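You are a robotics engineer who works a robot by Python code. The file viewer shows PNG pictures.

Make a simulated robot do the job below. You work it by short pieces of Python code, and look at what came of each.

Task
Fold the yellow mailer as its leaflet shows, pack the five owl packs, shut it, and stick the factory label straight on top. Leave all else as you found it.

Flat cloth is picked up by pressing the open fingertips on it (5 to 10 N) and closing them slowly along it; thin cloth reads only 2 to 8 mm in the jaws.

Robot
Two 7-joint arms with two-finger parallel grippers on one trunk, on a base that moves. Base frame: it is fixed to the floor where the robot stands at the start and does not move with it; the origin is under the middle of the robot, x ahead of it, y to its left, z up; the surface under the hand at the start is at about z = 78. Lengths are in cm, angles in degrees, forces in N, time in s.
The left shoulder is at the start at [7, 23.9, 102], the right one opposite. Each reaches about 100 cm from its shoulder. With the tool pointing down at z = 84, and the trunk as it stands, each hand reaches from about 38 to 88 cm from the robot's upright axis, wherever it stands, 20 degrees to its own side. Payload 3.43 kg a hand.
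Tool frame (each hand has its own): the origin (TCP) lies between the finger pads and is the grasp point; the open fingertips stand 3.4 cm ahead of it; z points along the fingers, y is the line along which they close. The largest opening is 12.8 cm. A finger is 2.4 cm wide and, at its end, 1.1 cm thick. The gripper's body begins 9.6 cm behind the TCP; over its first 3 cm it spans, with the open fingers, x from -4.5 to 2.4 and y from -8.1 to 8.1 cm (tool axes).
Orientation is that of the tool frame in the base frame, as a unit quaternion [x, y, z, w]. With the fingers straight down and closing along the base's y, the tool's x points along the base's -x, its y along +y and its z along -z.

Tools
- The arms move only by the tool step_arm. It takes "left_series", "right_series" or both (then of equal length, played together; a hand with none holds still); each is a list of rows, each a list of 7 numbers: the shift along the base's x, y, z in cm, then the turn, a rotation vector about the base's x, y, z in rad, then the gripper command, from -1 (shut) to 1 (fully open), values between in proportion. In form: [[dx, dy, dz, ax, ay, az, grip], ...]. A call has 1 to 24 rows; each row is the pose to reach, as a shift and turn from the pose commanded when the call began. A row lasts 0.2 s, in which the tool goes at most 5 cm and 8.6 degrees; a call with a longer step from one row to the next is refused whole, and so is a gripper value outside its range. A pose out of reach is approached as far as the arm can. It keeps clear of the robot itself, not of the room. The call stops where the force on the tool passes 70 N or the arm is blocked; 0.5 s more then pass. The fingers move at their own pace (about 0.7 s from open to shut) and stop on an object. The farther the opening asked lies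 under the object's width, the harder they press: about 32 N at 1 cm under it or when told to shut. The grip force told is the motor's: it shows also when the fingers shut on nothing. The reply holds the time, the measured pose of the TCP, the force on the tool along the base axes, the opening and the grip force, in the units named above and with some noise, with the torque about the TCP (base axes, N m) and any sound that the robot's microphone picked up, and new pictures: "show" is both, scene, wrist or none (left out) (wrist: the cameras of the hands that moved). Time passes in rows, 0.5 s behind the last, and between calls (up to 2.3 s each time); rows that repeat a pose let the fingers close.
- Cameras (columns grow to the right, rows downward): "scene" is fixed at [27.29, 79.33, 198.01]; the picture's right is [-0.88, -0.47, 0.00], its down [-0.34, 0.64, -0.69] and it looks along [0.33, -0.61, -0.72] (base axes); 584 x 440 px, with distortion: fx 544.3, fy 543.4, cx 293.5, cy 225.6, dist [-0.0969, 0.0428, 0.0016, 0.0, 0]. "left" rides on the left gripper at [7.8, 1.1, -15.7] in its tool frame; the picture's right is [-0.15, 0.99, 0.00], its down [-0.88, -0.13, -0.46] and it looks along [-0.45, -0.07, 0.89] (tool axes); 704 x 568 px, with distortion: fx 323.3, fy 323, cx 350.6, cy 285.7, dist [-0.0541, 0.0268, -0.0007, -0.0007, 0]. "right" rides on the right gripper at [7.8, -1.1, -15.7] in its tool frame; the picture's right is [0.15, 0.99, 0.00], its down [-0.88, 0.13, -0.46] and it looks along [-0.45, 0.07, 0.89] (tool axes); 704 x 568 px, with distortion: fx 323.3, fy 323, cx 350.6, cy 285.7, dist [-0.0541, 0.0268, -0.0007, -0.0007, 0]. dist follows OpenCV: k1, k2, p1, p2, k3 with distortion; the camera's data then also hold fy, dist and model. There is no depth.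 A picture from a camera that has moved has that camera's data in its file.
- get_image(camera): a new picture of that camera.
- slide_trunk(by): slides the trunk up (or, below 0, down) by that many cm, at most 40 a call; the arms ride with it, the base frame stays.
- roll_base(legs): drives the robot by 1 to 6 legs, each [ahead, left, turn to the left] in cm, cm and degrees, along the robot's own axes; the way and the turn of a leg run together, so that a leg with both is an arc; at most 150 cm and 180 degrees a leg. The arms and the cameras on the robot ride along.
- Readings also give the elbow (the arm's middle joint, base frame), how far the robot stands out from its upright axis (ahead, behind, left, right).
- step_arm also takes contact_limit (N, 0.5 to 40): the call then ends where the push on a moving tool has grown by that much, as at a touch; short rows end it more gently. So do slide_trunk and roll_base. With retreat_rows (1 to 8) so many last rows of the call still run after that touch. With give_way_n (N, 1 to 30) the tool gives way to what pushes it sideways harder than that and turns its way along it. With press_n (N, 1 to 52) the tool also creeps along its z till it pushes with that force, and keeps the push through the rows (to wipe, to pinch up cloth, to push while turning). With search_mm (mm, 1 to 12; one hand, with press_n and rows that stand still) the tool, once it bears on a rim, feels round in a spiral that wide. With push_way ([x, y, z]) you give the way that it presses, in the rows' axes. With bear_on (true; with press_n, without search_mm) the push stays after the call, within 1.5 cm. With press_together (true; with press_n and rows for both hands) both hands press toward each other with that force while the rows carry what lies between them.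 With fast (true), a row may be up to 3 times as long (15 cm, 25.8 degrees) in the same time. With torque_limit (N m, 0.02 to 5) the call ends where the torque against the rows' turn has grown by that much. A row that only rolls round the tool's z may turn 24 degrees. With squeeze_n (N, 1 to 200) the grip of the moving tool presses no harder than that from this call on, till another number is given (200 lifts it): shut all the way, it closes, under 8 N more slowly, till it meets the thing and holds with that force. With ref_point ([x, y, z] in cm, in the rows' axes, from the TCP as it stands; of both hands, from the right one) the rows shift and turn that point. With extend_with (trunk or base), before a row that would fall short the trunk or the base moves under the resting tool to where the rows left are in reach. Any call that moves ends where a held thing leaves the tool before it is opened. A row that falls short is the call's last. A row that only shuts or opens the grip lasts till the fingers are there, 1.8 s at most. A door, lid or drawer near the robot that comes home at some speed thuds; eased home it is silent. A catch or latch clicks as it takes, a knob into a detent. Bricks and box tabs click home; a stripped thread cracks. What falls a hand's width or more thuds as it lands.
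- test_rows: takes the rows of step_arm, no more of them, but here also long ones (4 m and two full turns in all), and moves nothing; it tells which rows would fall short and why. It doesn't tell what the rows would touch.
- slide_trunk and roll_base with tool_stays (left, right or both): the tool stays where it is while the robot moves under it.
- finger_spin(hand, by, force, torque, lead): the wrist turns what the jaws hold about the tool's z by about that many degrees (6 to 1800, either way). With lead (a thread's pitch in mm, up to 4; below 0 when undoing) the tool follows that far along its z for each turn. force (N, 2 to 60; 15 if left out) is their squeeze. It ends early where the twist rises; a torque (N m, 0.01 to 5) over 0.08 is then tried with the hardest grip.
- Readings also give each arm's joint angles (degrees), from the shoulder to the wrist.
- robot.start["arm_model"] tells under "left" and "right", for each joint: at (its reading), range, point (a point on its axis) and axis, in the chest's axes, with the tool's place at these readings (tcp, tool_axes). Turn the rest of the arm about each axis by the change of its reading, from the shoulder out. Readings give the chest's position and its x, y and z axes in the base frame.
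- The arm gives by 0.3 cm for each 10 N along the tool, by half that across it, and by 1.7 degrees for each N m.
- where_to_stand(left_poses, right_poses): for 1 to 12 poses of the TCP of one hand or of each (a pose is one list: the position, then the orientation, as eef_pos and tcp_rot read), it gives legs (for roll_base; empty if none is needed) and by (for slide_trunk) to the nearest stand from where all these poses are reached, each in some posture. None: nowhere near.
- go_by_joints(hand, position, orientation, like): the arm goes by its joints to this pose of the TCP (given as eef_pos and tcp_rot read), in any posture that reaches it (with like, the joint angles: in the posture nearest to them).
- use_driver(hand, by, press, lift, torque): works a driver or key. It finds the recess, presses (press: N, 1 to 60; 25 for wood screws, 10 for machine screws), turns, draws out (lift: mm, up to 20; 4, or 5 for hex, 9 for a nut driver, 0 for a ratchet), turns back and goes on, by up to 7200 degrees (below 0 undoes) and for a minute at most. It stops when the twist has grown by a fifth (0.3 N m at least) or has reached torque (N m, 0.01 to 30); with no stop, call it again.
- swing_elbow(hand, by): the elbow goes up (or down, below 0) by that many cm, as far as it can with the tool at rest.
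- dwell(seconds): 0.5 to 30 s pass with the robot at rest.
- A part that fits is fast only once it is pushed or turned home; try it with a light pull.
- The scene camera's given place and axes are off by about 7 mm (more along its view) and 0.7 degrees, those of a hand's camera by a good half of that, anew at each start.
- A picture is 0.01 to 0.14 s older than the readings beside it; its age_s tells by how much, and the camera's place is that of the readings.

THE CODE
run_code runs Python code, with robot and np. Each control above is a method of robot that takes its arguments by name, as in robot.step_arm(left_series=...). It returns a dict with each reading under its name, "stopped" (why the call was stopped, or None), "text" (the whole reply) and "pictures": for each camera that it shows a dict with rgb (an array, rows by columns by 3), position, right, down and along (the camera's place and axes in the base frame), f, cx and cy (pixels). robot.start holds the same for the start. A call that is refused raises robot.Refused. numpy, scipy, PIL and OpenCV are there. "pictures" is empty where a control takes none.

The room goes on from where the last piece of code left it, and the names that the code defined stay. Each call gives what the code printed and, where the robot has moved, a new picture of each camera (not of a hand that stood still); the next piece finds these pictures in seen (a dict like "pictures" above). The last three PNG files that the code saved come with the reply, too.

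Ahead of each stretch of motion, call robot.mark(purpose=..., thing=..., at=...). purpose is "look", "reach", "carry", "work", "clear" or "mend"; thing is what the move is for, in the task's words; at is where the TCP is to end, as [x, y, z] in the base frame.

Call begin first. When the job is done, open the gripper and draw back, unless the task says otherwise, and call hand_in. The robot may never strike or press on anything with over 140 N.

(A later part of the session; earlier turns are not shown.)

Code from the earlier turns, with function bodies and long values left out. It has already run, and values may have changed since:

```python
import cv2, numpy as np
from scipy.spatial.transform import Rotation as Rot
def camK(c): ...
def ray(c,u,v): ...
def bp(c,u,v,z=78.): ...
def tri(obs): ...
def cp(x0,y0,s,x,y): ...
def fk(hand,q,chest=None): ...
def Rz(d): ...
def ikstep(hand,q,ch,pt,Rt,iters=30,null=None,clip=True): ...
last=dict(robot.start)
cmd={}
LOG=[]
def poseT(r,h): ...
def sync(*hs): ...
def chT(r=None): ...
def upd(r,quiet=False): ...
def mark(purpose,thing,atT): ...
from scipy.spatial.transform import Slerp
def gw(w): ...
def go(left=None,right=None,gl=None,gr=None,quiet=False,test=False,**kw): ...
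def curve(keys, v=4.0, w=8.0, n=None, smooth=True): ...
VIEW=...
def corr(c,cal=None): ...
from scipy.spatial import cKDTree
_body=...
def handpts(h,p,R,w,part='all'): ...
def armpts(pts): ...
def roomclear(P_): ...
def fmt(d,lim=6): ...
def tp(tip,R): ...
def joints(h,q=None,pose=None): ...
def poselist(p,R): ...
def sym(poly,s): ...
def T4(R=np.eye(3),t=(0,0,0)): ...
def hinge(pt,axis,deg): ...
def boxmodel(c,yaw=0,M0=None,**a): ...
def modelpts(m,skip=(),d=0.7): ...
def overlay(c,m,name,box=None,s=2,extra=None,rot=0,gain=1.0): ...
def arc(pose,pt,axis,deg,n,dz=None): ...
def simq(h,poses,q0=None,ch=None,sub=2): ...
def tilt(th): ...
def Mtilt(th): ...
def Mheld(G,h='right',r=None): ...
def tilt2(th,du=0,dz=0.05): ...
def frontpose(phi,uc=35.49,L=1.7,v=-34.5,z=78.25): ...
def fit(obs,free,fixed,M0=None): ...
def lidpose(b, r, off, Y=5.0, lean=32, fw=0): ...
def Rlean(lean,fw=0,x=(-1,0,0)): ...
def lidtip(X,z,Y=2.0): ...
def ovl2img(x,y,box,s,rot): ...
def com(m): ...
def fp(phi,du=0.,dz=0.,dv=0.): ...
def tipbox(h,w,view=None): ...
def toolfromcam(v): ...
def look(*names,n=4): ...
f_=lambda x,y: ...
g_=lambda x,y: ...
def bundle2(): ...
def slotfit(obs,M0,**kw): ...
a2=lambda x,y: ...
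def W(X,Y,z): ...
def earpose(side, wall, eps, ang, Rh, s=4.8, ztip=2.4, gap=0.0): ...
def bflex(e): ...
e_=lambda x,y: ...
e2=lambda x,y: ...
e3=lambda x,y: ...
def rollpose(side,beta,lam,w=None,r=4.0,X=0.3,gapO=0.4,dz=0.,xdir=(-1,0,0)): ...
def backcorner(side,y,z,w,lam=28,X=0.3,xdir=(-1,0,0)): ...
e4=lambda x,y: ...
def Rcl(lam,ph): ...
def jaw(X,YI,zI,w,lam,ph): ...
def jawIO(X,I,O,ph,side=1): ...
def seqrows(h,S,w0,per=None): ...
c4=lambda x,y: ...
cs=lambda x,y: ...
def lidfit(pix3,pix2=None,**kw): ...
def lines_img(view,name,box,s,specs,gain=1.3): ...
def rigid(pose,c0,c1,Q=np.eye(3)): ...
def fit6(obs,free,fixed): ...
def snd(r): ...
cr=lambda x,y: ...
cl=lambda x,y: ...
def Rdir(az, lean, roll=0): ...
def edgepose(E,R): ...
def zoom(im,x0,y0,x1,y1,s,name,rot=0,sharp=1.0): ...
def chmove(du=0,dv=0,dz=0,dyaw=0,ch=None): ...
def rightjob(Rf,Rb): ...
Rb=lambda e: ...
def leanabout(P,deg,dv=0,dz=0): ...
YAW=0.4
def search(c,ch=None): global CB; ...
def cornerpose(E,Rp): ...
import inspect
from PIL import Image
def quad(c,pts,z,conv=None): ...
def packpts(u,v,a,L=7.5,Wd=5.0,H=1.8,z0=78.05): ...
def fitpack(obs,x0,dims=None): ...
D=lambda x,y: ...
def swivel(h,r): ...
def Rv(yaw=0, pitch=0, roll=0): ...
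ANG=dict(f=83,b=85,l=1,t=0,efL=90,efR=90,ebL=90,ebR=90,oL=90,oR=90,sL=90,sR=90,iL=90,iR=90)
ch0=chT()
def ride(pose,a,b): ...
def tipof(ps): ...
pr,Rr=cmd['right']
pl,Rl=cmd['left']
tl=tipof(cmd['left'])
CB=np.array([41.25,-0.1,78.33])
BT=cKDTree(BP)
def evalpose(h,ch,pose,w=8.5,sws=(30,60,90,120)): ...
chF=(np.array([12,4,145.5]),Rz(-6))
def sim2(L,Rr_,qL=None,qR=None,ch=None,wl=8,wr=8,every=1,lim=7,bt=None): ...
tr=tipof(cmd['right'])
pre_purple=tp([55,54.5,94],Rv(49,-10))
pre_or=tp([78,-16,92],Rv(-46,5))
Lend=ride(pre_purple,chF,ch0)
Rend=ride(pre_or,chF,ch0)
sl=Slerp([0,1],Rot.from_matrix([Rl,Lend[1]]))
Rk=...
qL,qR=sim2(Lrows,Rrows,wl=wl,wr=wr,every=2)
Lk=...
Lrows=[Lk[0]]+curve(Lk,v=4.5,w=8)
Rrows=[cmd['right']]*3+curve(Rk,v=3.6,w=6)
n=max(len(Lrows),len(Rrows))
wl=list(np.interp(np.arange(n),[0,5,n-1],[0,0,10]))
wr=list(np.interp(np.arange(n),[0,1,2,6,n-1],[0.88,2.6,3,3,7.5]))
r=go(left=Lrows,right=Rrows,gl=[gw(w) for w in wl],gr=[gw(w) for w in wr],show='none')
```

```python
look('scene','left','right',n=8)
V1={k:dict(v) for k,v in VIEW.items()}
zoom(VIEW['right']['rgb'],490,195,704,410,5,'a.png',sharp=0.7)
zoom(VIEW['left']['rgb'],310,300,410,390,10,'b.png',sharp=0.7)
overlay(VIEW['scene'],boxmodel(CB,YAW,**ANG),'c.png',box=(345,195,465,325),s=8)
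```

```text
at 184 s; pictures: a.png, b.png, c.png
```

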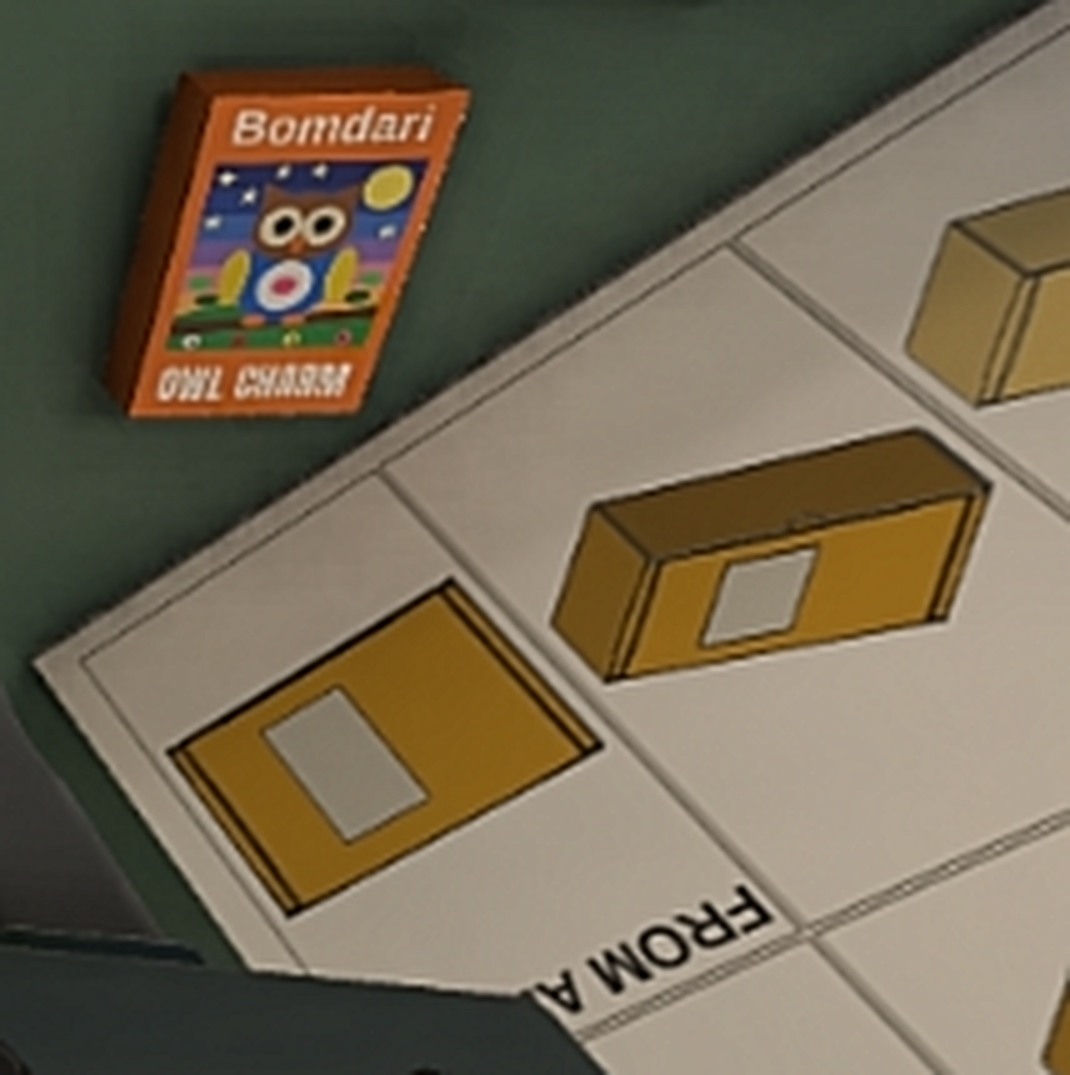

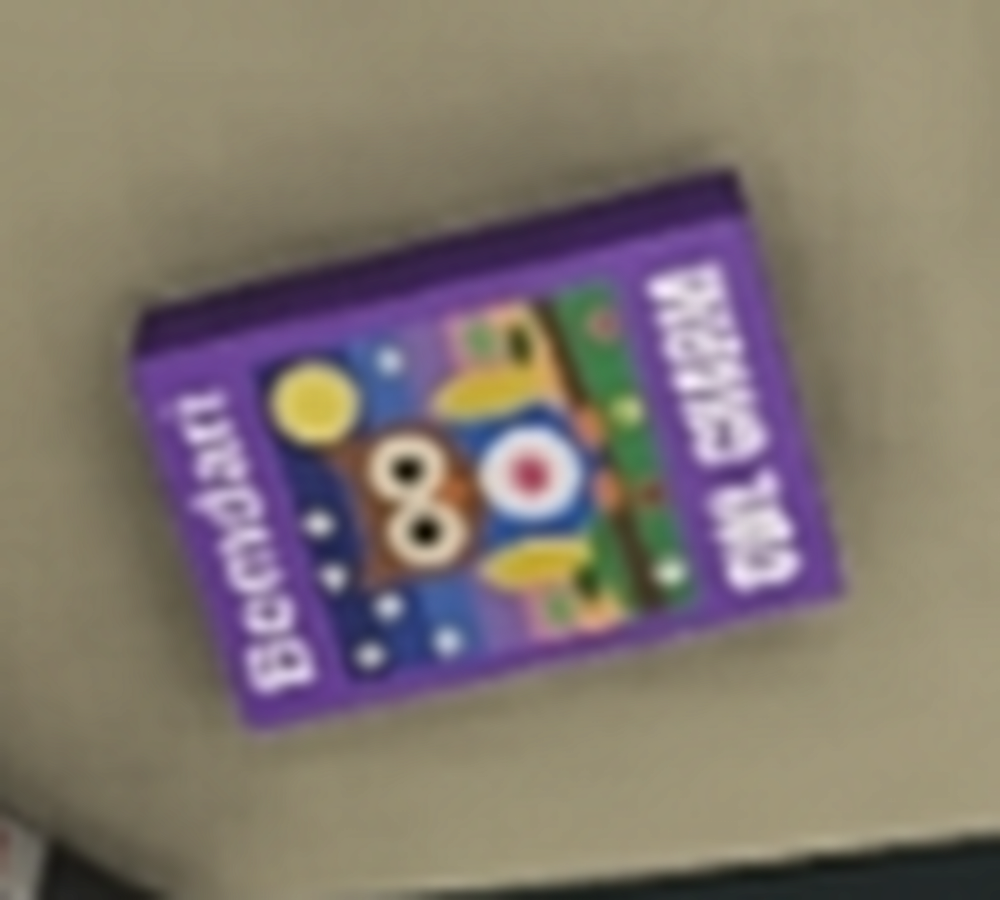

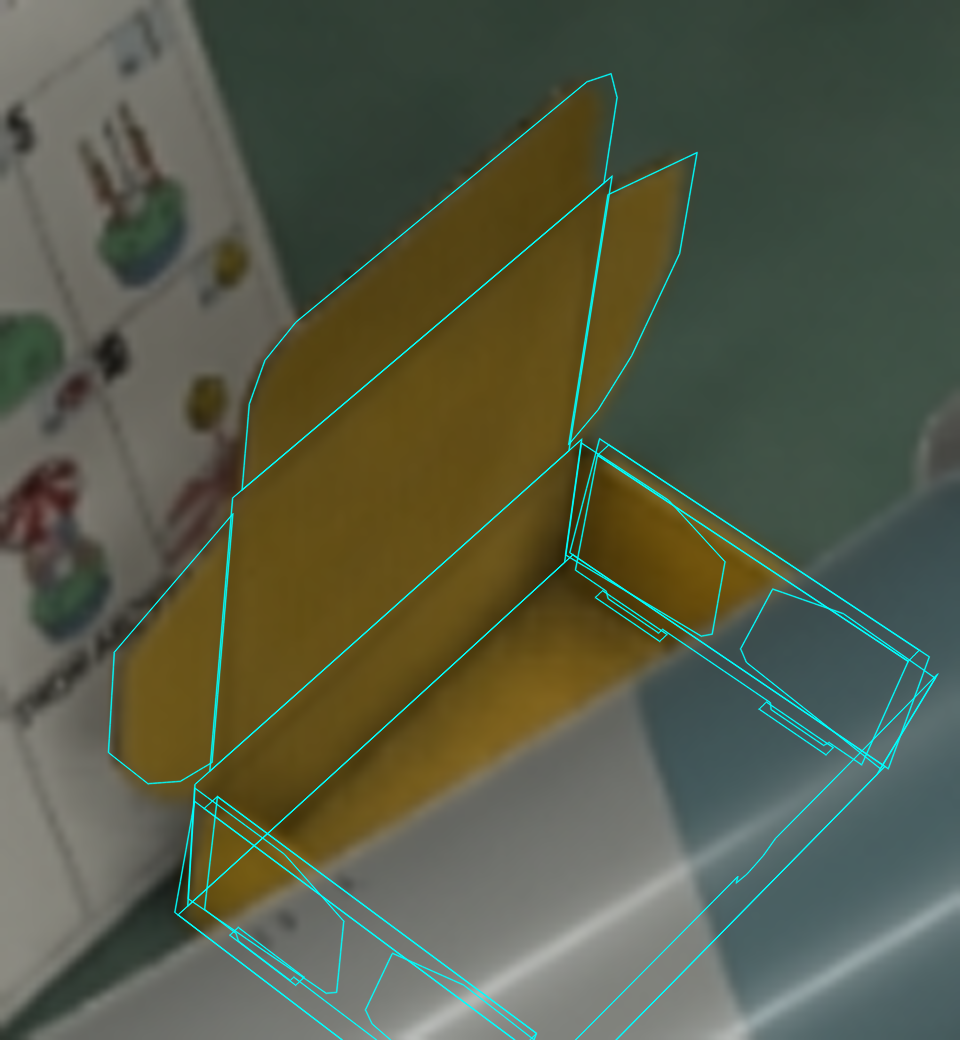

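```python
DIM=(7.5,5.2,1.45)
Rc=corr(VIEW['right']); Lc=corr(VIEW['left'])
xo=fitpack([(Rc,cp(490,195,5,x,y)) for x,y in [(213,97),(470,90),(358,413),(130,416),(183,72),(107,385)]],[80.5,-16.2,-46,*DIM])
xo=fitpack([(Rc,cp(490,195,5,x,y)) for x,y in [(213,97),(470,90),(358,413),(130,416),(183,72),(107,385)]],[80.5,-16.2,-46],DIM)
xp=fitpack([(Lc,cp(310,300,10,x,y)) for x,y in [(130,358),(748,218),(848,596),(245,733),(148,310),(735,168)]],[60,53.3,-41,*DIM])
xp=fitpack([(Lc,cp(310,300,10,x,y)) for x,y in [(130,358),(748,218),(848,596),(245,733),(148,310),(735,168)]],[60,53.3,-41],DIM)
def und(c,pts): 
    K,d=camK(c); return cv2.undistortPoints(np.array([[p] for p in pts],float),K,d)[:,0]
src=und(Rc,[cp(490,195,5,x,y) for x,y in [(170,750),(450,580),(602,745),(290,915)]])
Hm=cv2.getPerspectiveTransform(src.astype('float32'),np.array([[-6.85,-11],[-6.85,11],[6.85,11],[6.85,-11]],'float32'))
lab=cv2.perspectiveTransform(und(Rc,[cp(490,195,5,x,y) for x,y in [(262,735),(337,685),(428,800),(347,843)]])[None].astype('float32'),Hm)[0]; print(lab,lab.mean(0))
def legto(chN):
    x,y,hd=last['robot x, y, heading']; c=chT(); d=c[1].T@(chN[0]-c[0]); yaw=np.degrees(np.arctan2(*(c[1].T@chN[1])[[1,0],0]))
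    return d[:2],yaw
print(legto(chF))
import re
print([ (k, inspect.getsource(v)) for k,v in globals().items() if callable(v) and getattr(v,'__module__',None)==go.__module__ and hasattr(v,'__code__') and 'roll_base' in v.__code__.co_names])
for a,b in zip(LOG[:-1],LOG[1:]):
    if 'robot x, y, heading' in a and 'robot x, y, heading' in b and np.abs(np.array(a['robot x, y, heading'])-b['robot x, y, heading']).max()>2: print(a['robot x, y, heading'],b['robot x, y, heading'])
```

```text
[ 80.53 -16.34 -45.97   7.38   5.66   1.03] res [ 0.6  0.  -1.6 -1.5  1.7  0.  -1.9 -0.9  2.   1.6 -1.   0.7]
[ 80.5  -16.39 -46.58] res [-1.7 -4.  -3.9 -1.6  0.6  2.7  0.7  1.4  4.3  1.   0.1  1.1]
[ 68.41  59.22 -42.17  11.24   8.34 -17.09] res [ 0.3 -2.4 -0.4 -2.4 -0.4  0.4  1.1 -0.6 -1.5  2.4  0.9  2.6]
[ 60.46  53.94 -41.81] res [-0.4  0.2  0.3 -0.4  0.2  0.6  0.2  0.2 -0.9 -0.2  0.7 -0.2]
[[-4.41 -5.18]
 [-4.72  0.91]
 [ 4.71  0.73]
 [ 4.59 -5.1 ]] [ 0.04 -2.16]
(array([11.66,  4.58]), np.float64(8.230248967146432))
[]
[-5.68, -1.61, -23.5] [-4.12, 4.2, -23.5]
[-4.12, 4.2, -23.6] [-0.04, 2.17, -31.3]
at 184 s; pictures: none, as the robot has not moved
```

```python
def drive(chN,**kw):
    d,yaw=legto(chN); a=(Rz(-yaw/2)@np.r_[d,0])[:2]
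    r=upd(robot.roll_base(legs=[[float(a[0]),float(a[1]),float(yaw)]],**kw)); sync(); print('chest',chT()[0],np.degrees(np.arctan2(chT()[1][1,0],chT()[1][0,0]))); return r
mark('reach','orange and purple owl packs',pre_or[0])
r=drive(chF); snd(r)
look('left','right',n=6)
```

```text
t 185.8 stopped: None {'stops so far': 1}
  left tip [54.92 54.31 94.11] z [-0.12 -0.13 -0.98] F [-0.09  0.29  0.2 ] M [ 0.01 -0.02  0.01] w 9.96 0.1 el [ 28.11  67.6  133.82] q [  -2   76  -24  102 -100   72 -110]
  right tip [ 77.69 -16.26  91.92] z [ 0.06 -0.07 -1.  ] F [ 0.26  0.19 -1.1 ] M [ 0.04 -0.02  0.  ] w 7.49 0.1 el [ 43.21 -20.21 112.33] q [  35   -3  -16   73    2 -104   56]
chest [ 12.03   4.08 145.44] -6.083776536987785
SOUND: []
at 186 s; pictures: scene, right, left
```

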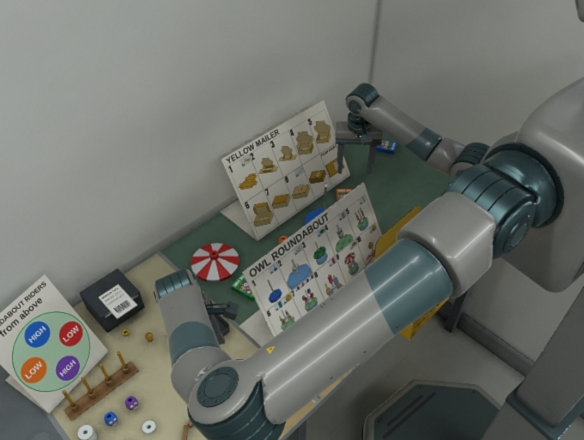

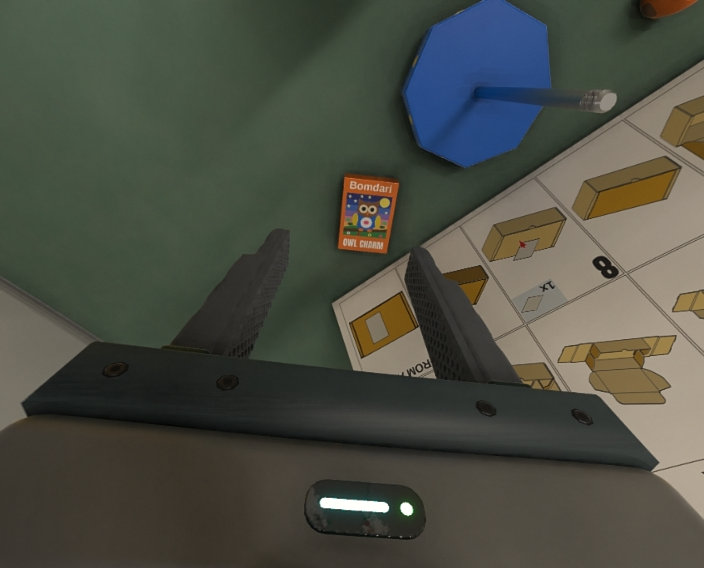

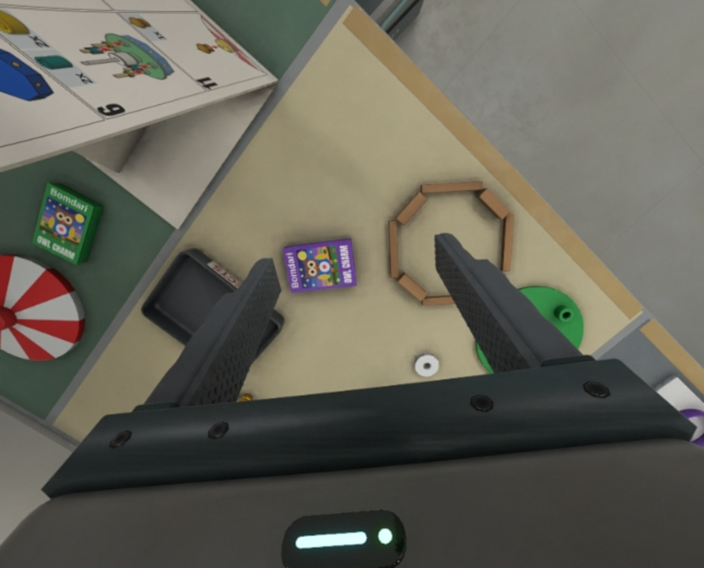

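```python
V2={k:dict(v) for k,v in VIEW.items()}
a=cv2.resize(VIEW['right']['rgb'][165:265,320:420],None,fx=7,fy=7,interpolation=cv2.INTER_LANCZOS4)
b=cv2.resize(VIEW['left']['rgb'][215:315,270:370],None,fx=7,fy=7,interpolation=cv2.INTER_LANCZOS4)
Image.fromarray(np.hstack([a,b])).save('a.png')
zoom(VIEW['left']['rgb'],20,170,120,270,7,'b.png',sharp=0.5)
zoom(VIEW['right']['rgb'],440,60,704,430,3,'c.png',rot=2,sharp=0.7)
```

```text
at 186 s; pictures: a.png, b.png, c.png
```

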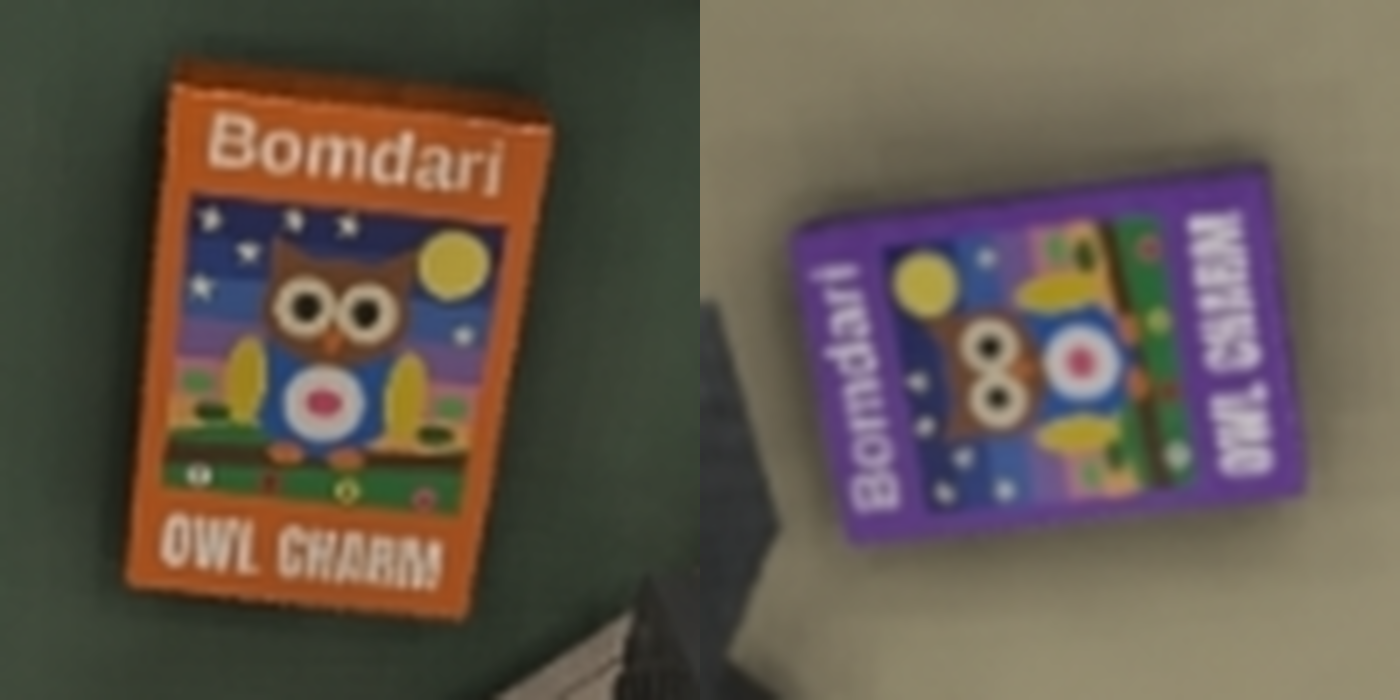

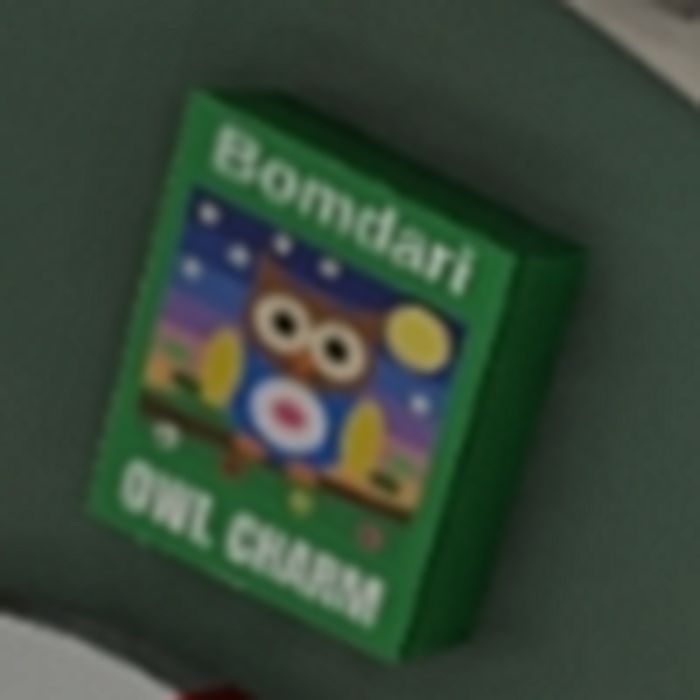

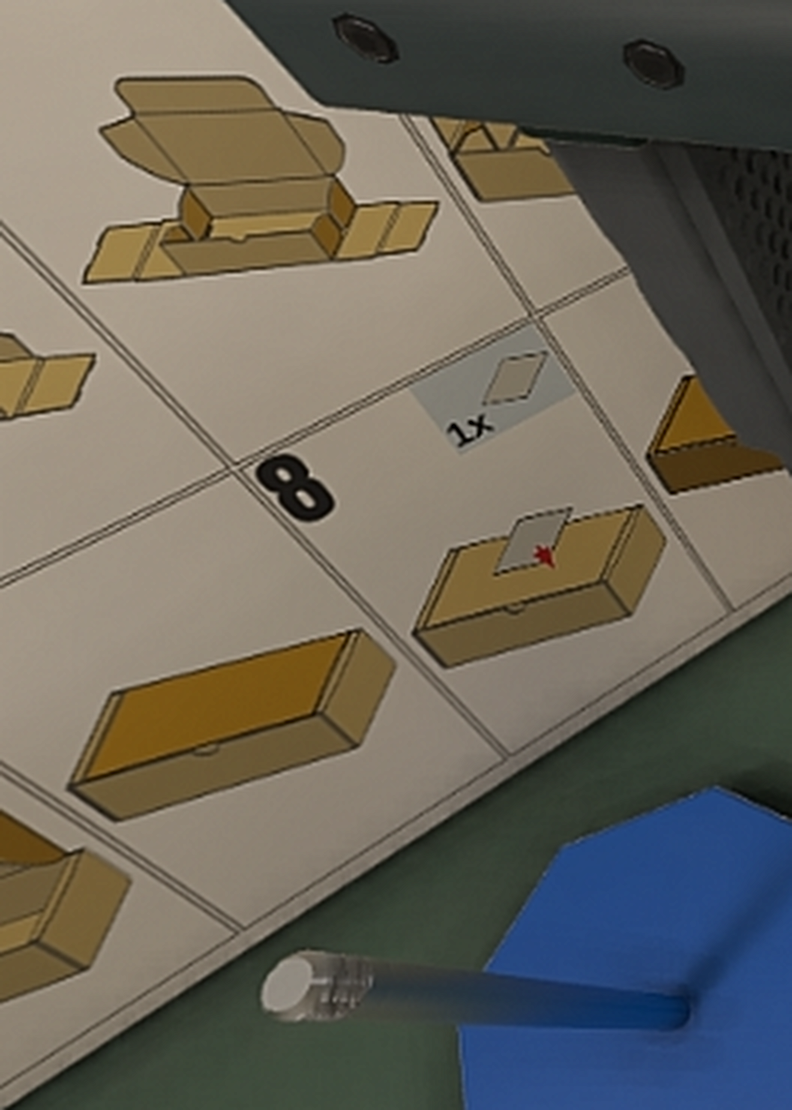

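```python
Rc=corr(VIEW['right']); Lc=corr(VIEW['left'])
def topfit(c,pts,conv,z=79.5):
    P=quad(c,pts,z,conv); e1=P[1]-P[0]+P[2]-P[3]; e2=P[3]-P[0]+P[2]-P[1]
    if np.linalg.norm(e1)<np.linalg.norm(e2): e1,e2=e2,e1
    a=np.degrees(np.arctan2(e1[1],e1[0])); b=np.degrees(np.arctan2(e2[1],e2[0])); b=a+((b+90-a+90)%180-90)
    a=(0.6*a+0.4*b+90)%180-90; print('  centre',P.mean(0),'yaw %.1f'%a); return P.mean(0),a
o=topfit(Rc,[(168,82),(555,125),(467,622),(123,587)],lambda x,y:cp(320,165,7,x,y))
o1=topfit(corr(V1['right']),[(213,97),(470,90),(358,413),(130,416)],lambda x,y:cp(490,195,5,x,y))
p_=topfit(Lc,[(788,235),(1272,180),(1308,495),(845,548)],lambda x,y:cp(270,215,7,x-700,y))
g_=topfit(Lc,[(195,88),(517,255),(398,665),(85,512)],lambda x,y:cp(20,170,7,x,y))
for i,(a,b) in enumerate(zip([(168,82),(555,125),(467,622),(123,587)],[(213,97),(470,90),(358,413),(130,416)])):
    print(tri([(Rc,*cp(320,165,7,*a)),(corr(V1['right']),*cp(490,195,5,*b))]))
for i,(a,b) in enumerate(zip([(88,235),(572,180),(608,495),(145,548)],[(130,358),(748,218),(848,596),(245,733)])):
    print(tri([(Lc,*cp(270,215,7,*a)),(corr(V1['left']),*cp(310,300,10,*b))]))
print('yleaf corner',bp(Rc,332,302,78.1), 'pole top',bp(Rc,608,101,96))
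```

```text
[[75.81, -15.81], [79.41, -12.06], [84.81, -17.24], [81.19, -20.98]] c [ 80.31 -16.52  79.5 ] L [5.2  7.47 5.2  7.47] ang [  46.1  -43.8 -134.   136.1]
  centre [ 80.31 -16.52  79.5 ] yaw -43.9
[[75.6, -15.75], [79.15, -12.05], [84.58, -17.2], [80.97, -20.86]] c [ 80.08 -16.47  79.5 ] L [5.13 7.49 5.14 7.41] ang [  46.3  -43.5 -134.7  136.4]
  centre [ 80.08 -16.47  79.5 ] yaw -43.8
[[61.62, 49.39], [56.02, 54.45], [59.42, 58.2], [65.06, 53.21]] c [60.53 53.81 79.5 ] L [7.55 5.06 7.53 5.14] ang [ 137.9   47.7  -41.5 -132. ]
  centre [60.53 53.81 79.5 ] yaw -41.9
[[72.69, 26.04], [71.62, 31.02], [78.9, 32.61], [80.02, 27.54]] c [75.81 29.3  79.5 ] L [5.09 7.46 5.19 7.48] ang [ 102.2   12.3  -77.6 -168.5]
  centre [75.81 29.3  79.5 ] yaw 12.1
(array([ 75.8 , -15.78,  79.27]), [np.float64(0.07709124807721715), np.float64(0.07709124807724013)])
(array([ 79.47, -12.02,  79.15]), [np.float64(0.07865982031484398), np.float64(0.07865982031484378)])
(array([ 84.87, -17.23,  79.26]), [np.float64(0.06836829221913972), np.float64(0.06836829221914859)])
(array([ 81.18, -20.94,  79.36]), [np.float64(0.10137846198266821), np.float64(0.1013784619826574)])
(array([61.5 , 49.46, 79.62]), [np.float64(0.10099886853797935), np.float64(0.10099886853796046)])
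(array([55.98, 54.46, 79.6 ]), [np.float64(0.02726881260707674), np.float64(0.027268812607079623)])
(array([59.33, 58.2 , 79.68]), [np.float64(0.06741874156490209), np.float64(0.06741874156489025)])
(array([64.91, 53.24, 79.73]), [np.float64(0.07041444236505655), np.float64(0.0704144423650699)])
yleaf corner [ 86.87 -26.53  78.1 ] pole top [76.97 -3.01 96.  ]
at 186 s; pictures: none, as the robot has not moved
```

```python
print('tray',[bp(Lc,x,y,80.5).round(1) for x,y in [(284,320),(190,248),(141,308)]],'ring',[bp(Lc,x,y,79.3).round(1) for x,y in [(388,222),(390,272)]])
GO=tp([80.33,-16.5,78.55],Rv(-43.9,8)); GP=tp([60.5,53.82,78.6],Rv(48.1,-8))
def up(ps,dz,du=0,dv=0): return (ps[0]+np.array([du,dv,dz],float),ps[1])
Rrows=curve([cmd['right'],up(GO,5,-0.5,0.2),GO],v=3.0,n=6); Lrows=curve([cmd['left'],up(GP,5,-0.6,0),GP],v=3.0,n=6)
qL,qR=sim2(Lrows,Rrows,wl=9,wr=7,every=5)
PO=tp(W(0,0,0)*[1,1,0]+[0,0,78.55+0.45],Rv(YAW,8))
Rk=[GO,up(GO,4,-0.6,-0.2),tp([66,-21.5,87],Rv(-28,12)),tp([50,-23,88],Rv(-12,16)),tp([42.5,-16,88.2],Rv(-2,16)),tp([41.1,-4,88],Rv(YAW,12)),up(PO,6.3),PO]
R2=curve(Rk,v=4.3,w=8); print(len(R2))
Lwait=tp([41.5,30,89],Rv(85,-8))
L2=curve([GP,up(GP,4,-0.5,0),tp([50,50,88],Rv(60,-8)),tp([43,40,89],Rv(78,-8)),Lwait],n=len(R2))
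qL2,qR2=sim2(L2,R2,qL,qR,wl=7.5,wr=5.2,every=2)
```

```text
tray [array([67.7, 54.6, 80.5]), array([67.9, 41.9, 80.5]), array([77.7, 41.4, 80.5])] ring [array([52. , 56.1, 79.3]), array([55.9, 60. , 79.3])]
0  L tip [56.  54.2 92.6] el [ 29.  67. 131.] q [   2   72  -25   99 -102   75 -111]  {}
   R tip [ 78.2 -16.3  90.5] el [ 43. -20. 112.] q [  35   -3  -16   69    2 -101   55]  {}
   pair 39.0
5  L tip [60.5 53.8 78.6] el [ 33.  60. 120.] q [  12   54  -32   75 -115   71 -123]  {'table': 0.4}
   R tip [ 80.3 -16.5  78.6] el [ 45. -19. 114.] q [ 38  -5 -17  42   1 -76  55]  {'table': 0.3, 'yleaf': 2.6, 'pole': 4.9}
   pair 37.2
18
0  L tip [60.4 53.8 79.9] el [ 32.  61. 121.] q [  11   56  -32   77 -114   72 -122]  {'table': 1.6}
   R tip [ 80.2 -16.6  80.8] el [ 45. -19. 113.] q [ 37  -4 -17  49   1 -81  55]  {'table': 2.6, 'yleaf': 4.3, 'pole': 5.6}
   pair 37.4
2  L tip [59.  53.6 84. ] el [ 31.  63. 124.] q [   8   61  -29   86 -112   74 -115]  {'table': 5.8}
   R tip [ 74.7 -18.8  85.4] el [ 38. -23. 109.] q [ 27   1 -19  76   2 -95  48]  {'owlleaf': 6.4}
   pair 38.6
4  L tip [55.3 52.4 86.3] el [ 28.  65. 127.] q [   0   66  -26   96 -111   71 -105]  {}
   R tip [ 67.1 -21.3  86.9] el [ 30. -27. 106.] q [  16    8  -20   96    5 -100   42]  {'box': 6.9}
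   pair 39.4
6  L tip [51.3 50.7 87.7] el [ 26.  67. 130.] q [  -9   71  -24  106 -111   66  -94]  {}
   R tip [ 59.2 -22.4  87.6] el [ 22. -30. 104.] q [   6   14  -20  112    7 -101   38]  {}
   pair 39.9
8  L tip [47.7 48.  88.4] el [ 25.  68. 132.] q [ -16   73  -22  114 -115   62  -80]  {'owlleaf': 6.6}
   R tip [ 51.1 -23.   88. ] el [ 14. -34. 105.] q [ -5  20 -21 124   8 -98  35]  {'box': 2.8}
   pair 40.3
10  L tip [45.  44.4 88.8] el [ 24.  68. 131.] q [ -20   73  -22  121 -121   62  -66]  {'owlleaf': 6.3}
   R tip [ 44.2 -19.2  88.2] el [  8. -34. 106.] q [-13  22 -26 133   4 -97  33]  {'box': 3.4}
   pair 40.3
12  L tip [43.1 40.3 89. ] el [ 22.  67. 128.] q [ -20   68  -22  127 -128   67  -54]  {'owlleaf': 6.7}
   R tip [ 41.7 -11.4  88.2] el [  8. -29. 104.] q [ -13   16  -36  133   -4 -101   33]  {'box': 3.7}
   pair 35.8
14  L tip [42.  35.8 89. ] el [ 22.  65. 124.] q [ -18   62  -25  131 -134   74  -47]  {}
   R tip [41.1 -3.2 87.8] el [ 10. -22. 103.] q [ -11    6  -44  127  -10 -106   34]  {'box': 4.7}
   pair 23.4
16  L tip [41.5 31.3 89. ] el [ 21.  62. 120.] q [ -14   55  -28  134 -139   82  -41]  {}
   R tip [41.2 -0.1 81.3] el [ 11. -20. 103.] q [-10   4 -44 114  -9 -98  36]  {'table': 3.0, 'box': 2.8}
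   pair 17.4
17  L tip [41.5 30.  89. ] el [ 21.  61. 118.] q [ -13   53  -29  134 -140   84  -39]  {}
   R tip [41.2 -0.1 79. ] el [ 11. -21. 103.] q [-10   4 -44 111  -9 -94  36]  {'table': 0.8, 'owlleaf': 7.0, 'box': 0.5}
   pair 16.5
at 186 s; pictures: none, as the robot has not moved
```

```python
mark('reach','orange and purple owl packs',GO[0])
r=go(left=Lrows+[GP],right=Rrows+[GO],gl=[gw(9.5)]*3+[gw(9.0)]*3+[-1],gr=[gw(7.3)]*3+[gw(6.8)]*3+[-1],squeeze_n=18,show='none'); snd(r)
```

```text
t 189.7 stopped: None {"left joints allow a turn about the tool's z of": [50.0, -320.0], "right joints allow a turn about the tool's z of": [130.0, -250.0], 'stops so far': 1}
  left tip [60.46 53.79 78.63] z [-0.09 -0.1  -0.99] F [-0.45 -0.56  1.1 ] M [ 0.03  0.02 -0.03] w 7.27 17.2 el [ 32.72  60.22 120.62] q [  12   55  -34   76 -114   70 -122]
  right tip [ 80.47 -16.67  78.7 ] z [ 0.09 -0.1  -0.99] F [-0.78  0.49  0.7 ] M [-0.02 -0.01 -0.04] w 5.02 18.3 el [ 45.44 -19.15 113.85] q [ 38  -5 -17  43   0 -77  54]
SOUND: []
at 190 s; pictures: scene, right, left
```

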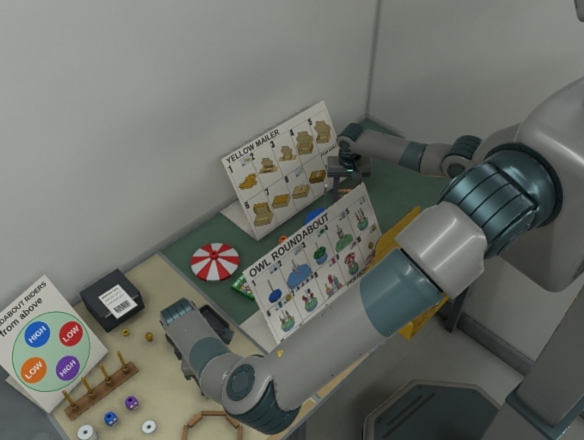

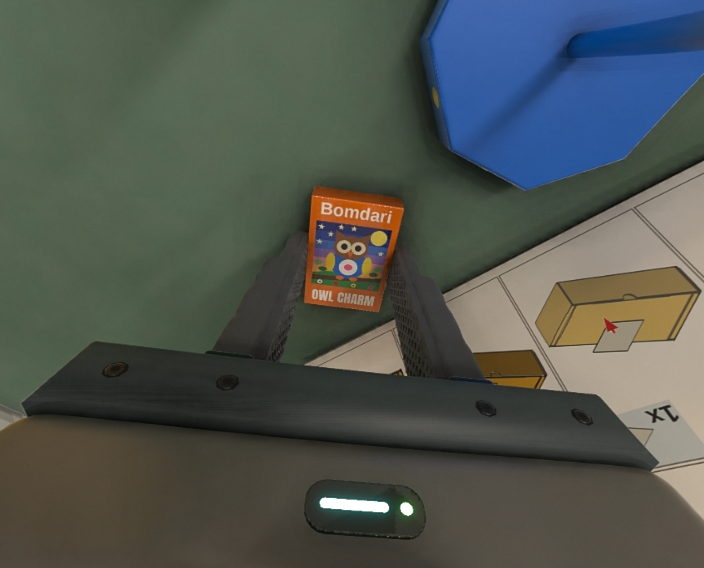

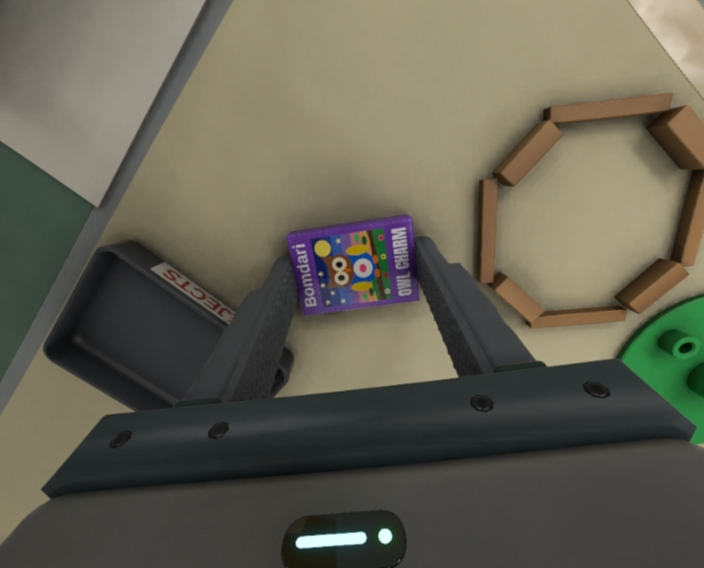

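```python
PO=tp(W(0,0,0)*[1,1,0]+[0,0,79.12],Rv(YAW,8))
Rk=[GO,up(GO,4,-0.6,-0.2),tp([66,-22,87],Rv(-28,12)),tp([50,-23.5,88],Rv(-12,14)),tp([42.5,-16,88.2],Rv(-2,14)),tp([41.1,-4,88],Rv(YAW,11)),up(PO,6.3),up(PO,1.2),PO]
R2=curve(Rk,v=4.2,w=8)
L2=curve([GP,up(GP,4,-0.5,0),tp([50,50,88],Rv(60,-8)),tp([43,40,89],Rv(78,-8)),Lwait],n=len(R2))
t=go(left=L2,right=R2,test=True)
if 'every row' in t:
    mark('carry','orange owl pack into the mailer',PO[0])
    r=go(left=L2,right=R2,show='none'); snd(r)
```

```text
test: every row is in reach
t 194.2 stopped: None {"left joints allow a turn about the tool's z of": [150.0, -260.0], "right joints allow a turn about the tool's z of": [40.0, -310.0], 'stops so far': 1}
  left tip [41.36 29.97 89.05] z [-0.02 -0.14 -0.99] F [ 0.31 -0.32  0.2 ] M [-0.    0.01  0.  ] w 7.28 16.2 el [ 21.58  60.61 118.83] q [ -13   54  -29  134 -140   83  -39]
  right tip [41.31 -0.19 79.1 ] z [ 0.14 -0.   -0.99] F [ 0.28 -0.54 -0.9 ] M [ 0.02 -0.    0.  ] w 5.03 16.8 el [ 11.02 -21.26 102.76] q [-10   5 -45 111  -8 -94  37]
SOUND: []
at 194 s; pictures: scene, right, left
```

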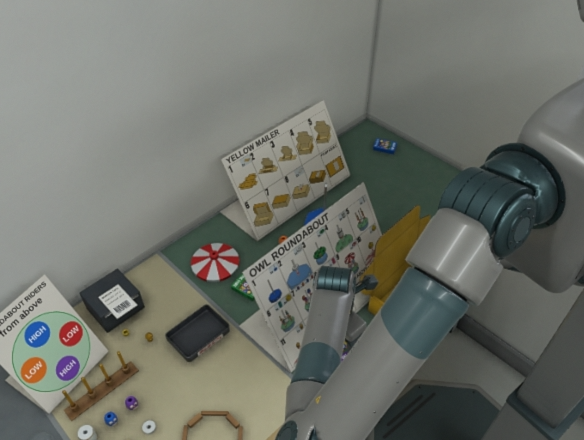

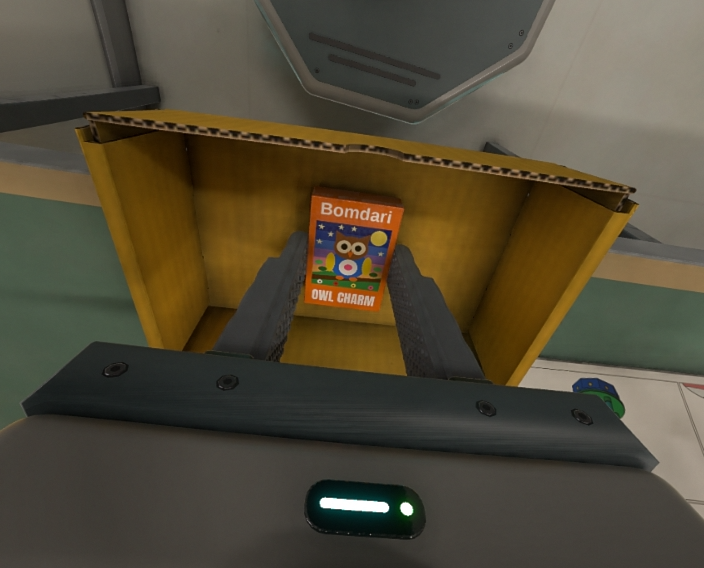

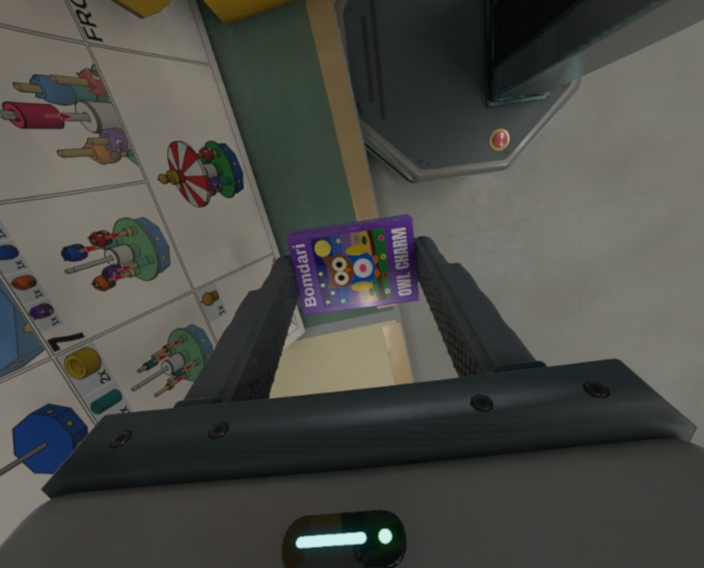

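```python
look('right','left',n=6)
V3={k:dict(v) for k,v in VIEW.items()}
overlay(VIEW['right'],boxmodel(CB,YAW,**ANG),'a.png',box=(50,90,670,410),s=2,gain=1.4)
```

```text
at 194 s; pictures: a.png
```

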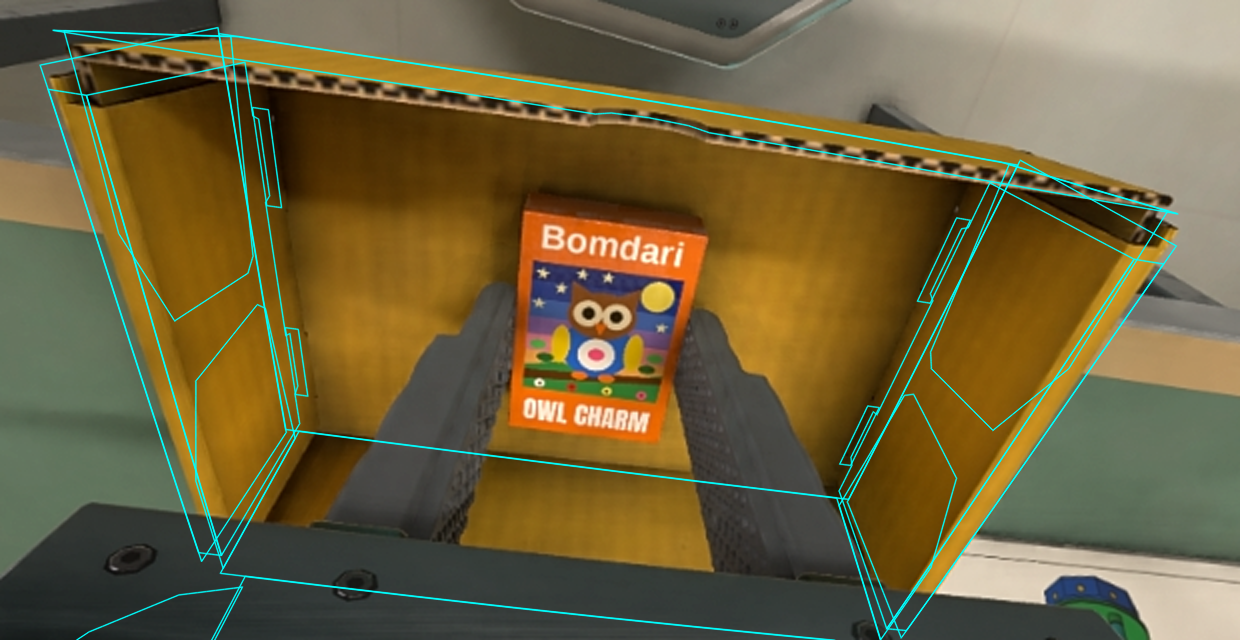

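```python
CB=np.array([41.25,0.05,78.33]); YAW=1.2
BP=modelpts(boxmodel(CB,YAW,**ANG)); BT=cKDTree(BP)
Lc=corr(VIEW['left']); print(tipof(poseT(last,'left')))
topfit(Lc,[(289,236),(412,220),(420,300),(302,314)],None,z=89.05+0.87)
GB=tp([88.3,-46.57,78.75],Rv(-63.8,22)); preB=up(GB,17,-2.5,2.0)
Rk=[PO,up(PO,5),tp([41.1,-3.5,87.2],Rv(0,11)),tp([42.5,-15,87.8],Rv(-4,14)),tp([50,-24,89],Rv(-16,16)),tp([68,-35,93],Rv(-42,20)),preB]
R3=[PO]+curve(Rk,v=4.4,w=8); print(len(R3))
PP=tp([41.15,5.55,79.08],Rv(90+YAW,-8))
Lk=[Lwait,tp([41.2,14,88.3],Rv(90,-8)),up(PP,6.5,0,0.4),up(PP,1.2),PP]
L3=[Lwait]*5+curve(Lk,v=3.6,w=8); print(len(L3))
qL,qR=sim2(L3,R3,wl=7.5,wr=list(np.interp(range(24),[0,6,18],[6.2,6.2,10])),every=2)
chL=chmove(dz=-14); 
print(evalpose('right',chL,GB,sws=(0,15,30,45)))
```

```text
[41.36 29.97 89.05]
[[44.5, 27.48], [37.4, 28.23], [37.77, 33.17], [45.15, 32.41]] c [41.2  30.32 89.92] L [7.14 4.95 7.42 4.97] ang [174.   85.6  -5.8 -97.6]
  centre [41.2  30.32 89.92] yaw -5.9
19
15
0  L tip [41.5 30.  89. ] el [ 22.  61. 119.] q [ -12   53  -30  134 -140   84  -39]  {}
   R tip [41.2 -0.1 79.1] el [ 11. -21. 103.] q [ -9   4 -45 110  -8 -94  37]  {'table': 0.9, 'box': 0.6}
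   pair 16.4
2  L tip [41.5 30.  89. ] el [ 22.  61. 119.] q [ -12   53  -30  134 -140   84  -39]  {}
   R tip [41.2 -0.9 85.7] el [ 11. -21. 103.] q [  -9    4  -45  121   -9 -104   36]  {'box': 5.3}
   pair 16.5
4  L tip [41.5 30.  89. ] el [ 22.  61. 119.] q [ -12   53  -30  134 -140   84  -39]  {}
   R tip [41.5 -9.2 87.6] el [  9. -27. 104.] q [ -12   13  -38  130   -5 -103   35]  {'box': 3.1}
   pair 23.7
6  L tip [41.4 24.7 88.9] el [ 22.  56. 114.] q [  -8   45  -34  135 -145   91  -35]  {}
   R tip [ 43.7 -17.7  88.1] el [  9. -33. 105.] q [ -12   19  -28  132    3 -100   35]  {'box': 3.6}
   pair 26.5
8  L tip [41.2 17.8 88.6] el [ 24.  50. 109.] q [  -4   35  -40  134 -152   99  -30]  {'box': 2.7}
   R tip [ 50. -24.  89.] el [ 13. -34. 105.] q [  -7   20  -20  127    8 -100   37]  {'box': 3.4}
   pair 25.0
10  L tip [41.2 11.  87.9] el [ 25.  43. 106.] q [   0   25  -46  130 -158  104  -27]  {'box': 1.0}
   R tip [ 57.1 -29.   90.6] el [ 19. -34. 105.] q [   2   18  -15  119    8 -102   40]  {}
   pair 23.1
12  L tip [41.2  5.8 84.4] el [ 25.  38. 104.] q [   0   19  -50  122 -163  100  -27]  {'table': 6.2, 'owlleaf': 6.1, 'box': 0.1}
   R tip [ 64.7 -33.2  92.3] el [ 26. -33. 106.] q [  12   16  -12  108    5 -103   44]  {}
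   pair 21.6
14  L tip [41.2  5.6 79.1] el [ 25.  39. 104.] q [   1   20  -53  114 -164   91  -26]  {'table': 0.9, 'owlleaf': 3.5, 'box': 0.2}
   R tip [ 72.3 -37.4  93.7] el [ 34. -32. 108.] q [  23   14  -10   94    2 -100   48]  {}
   pair 23.5
16  R tip [ 79.8 -41.5  95. ] el [ 41. -32. 113.] q [ 35  12  -9  74  -2 -95  52]  {}
   pair 23.8
18  R tip [ 85.8 -44.6  95.8] el [ 48. -31. 119.] q [ 47  10  -8  52  -5 -86  57]  {}
   pair 26.3
d 75 hand wall 7.5 | 0:q6 67 box 12.9 | 15:q6 68 sill 14.2 | 30:q6 68 sill 12.8 | 45:q6 67 sill 11.9
at 194 s; pictures: none, as the robot has not moved
```

```python
c=corr(VIEW['left']); p,R=poseT(last,'left'); o=R.T@(c['position']-p)
def onplane(u,v,ax,val):
    d=R.T@ray(c,u,v); return o+d*(val-o[ax])/d[ax]
for uv in [(102,415),(622,360),(45,492),(697,432),(0,545),(703,455)]:
    print(uv,'z=-9.6',onplane(*uv,2,-9.6),'x=2.4',onplane(*uv,0,2.4))
print('finger base',onplane(176,402,0,1.2),onplane(545,367,0,1.2), 'step',onplane(250,292,0,1.2),onplane(457,263,0,1.2),'tip',onplane(280,258,0,1.2),onplane(430,237,0,1.2))
```

```text
(102, 415) z=-9.6 [ 2.15 -6.07 -9.6 ] x=2.4 [ 2.4  -5.75 -9.85]
(622, 360) z=-9.6 [ 2.11  6.46 -9.6 ] x=2.4 [ 2.4   6.18 -9.89]
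(45, 492) z=-9.6 [-0.67 -9.37 -9.6 ] x=2.4 [  2.4   -5.55 -11.64]
(697, 432) z=-9.6 [-0.68  8.97 -9.6 ] x=2.4 [  2.4    6.06 -11.64]
(0, 545) z=-9.6 [ -3.09 -12.34  -9.6 ] x=2.4 [  2.4   -5.52 -12.43]
(703, 455) z=-9.6 [-1.67  9.43 -9.6 ] x=2.4 [  2.4    5.79 -12.02]
finger base [ 1.2  -5.08 -8.41] [ 1.2   5.37 -8.62] step [ 1.2  -4.73 -1.66] [ 1.2   5.08 -1.47] tip [ 1.2  -4.06  2.35] [1.2  4.68 2.42]
at 194 s; pictures: none, as the robot has not moved
```

```python
_body=_body.copy(); _body[:,1]=np.clip(_body[:,1],-6.4,6.4)
PP=tp([41.2,5.4,79.08],Rv(90+YAW,-8))
Lk=[Lwait,tp([41.0,14,88.3],Rv(90,-8)),up(PP,6.5,-0.15,0.4),up(PP,1.2),PP]
L3=[Lwait]*5+curve(Lk,v=3.2,w=8); print(len(L3))
wr=list(np.interp(range(len(R3)),[0,6,18],[6.2,6.2,10]))
t=go(left=L3,right=R3,gr=[gw(w) for w in wr],test=True)
if 'every row' in t:
    mark('carry','purple owl pack into the mailer',PP[0])
    r=go(left=L3,right=R3,gr=[gw(w) for w in wr],show='none'); snd(r)
```

```text
16
test: every row is in reach
t 199.6 stopped: None {"left joints allow a turn about the tool's z of": [230.0, -200.0], "right joints allow a turn about the tool's z of": [140.0, -260.0], 'stops so far': 1}
  left tip [41.16  5.41 79.17] z [ 0.   -0.13 -0.99] F [-0.61 -0.4   0.5 ] M [-0.03 -0.01  0.04] w 7.28 16.1 el [ 30.83  41.29 106.3 ] q [  10   25  -66  114 -159   87  -14]
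  right tip [ 85.55 -44.68  95.84] z [ 0.16 -0.34 -0.93] F [ 0.57 -0.14  1.3 ] M [-0.03 -0.02 -0.05] w 9.98 0.2 el [ 47.52 -31.5  118.35] q [ 46  11  -9  55  -5 -88  57]
SOUND: []
at 200 s; pictures: scene, right, left
```

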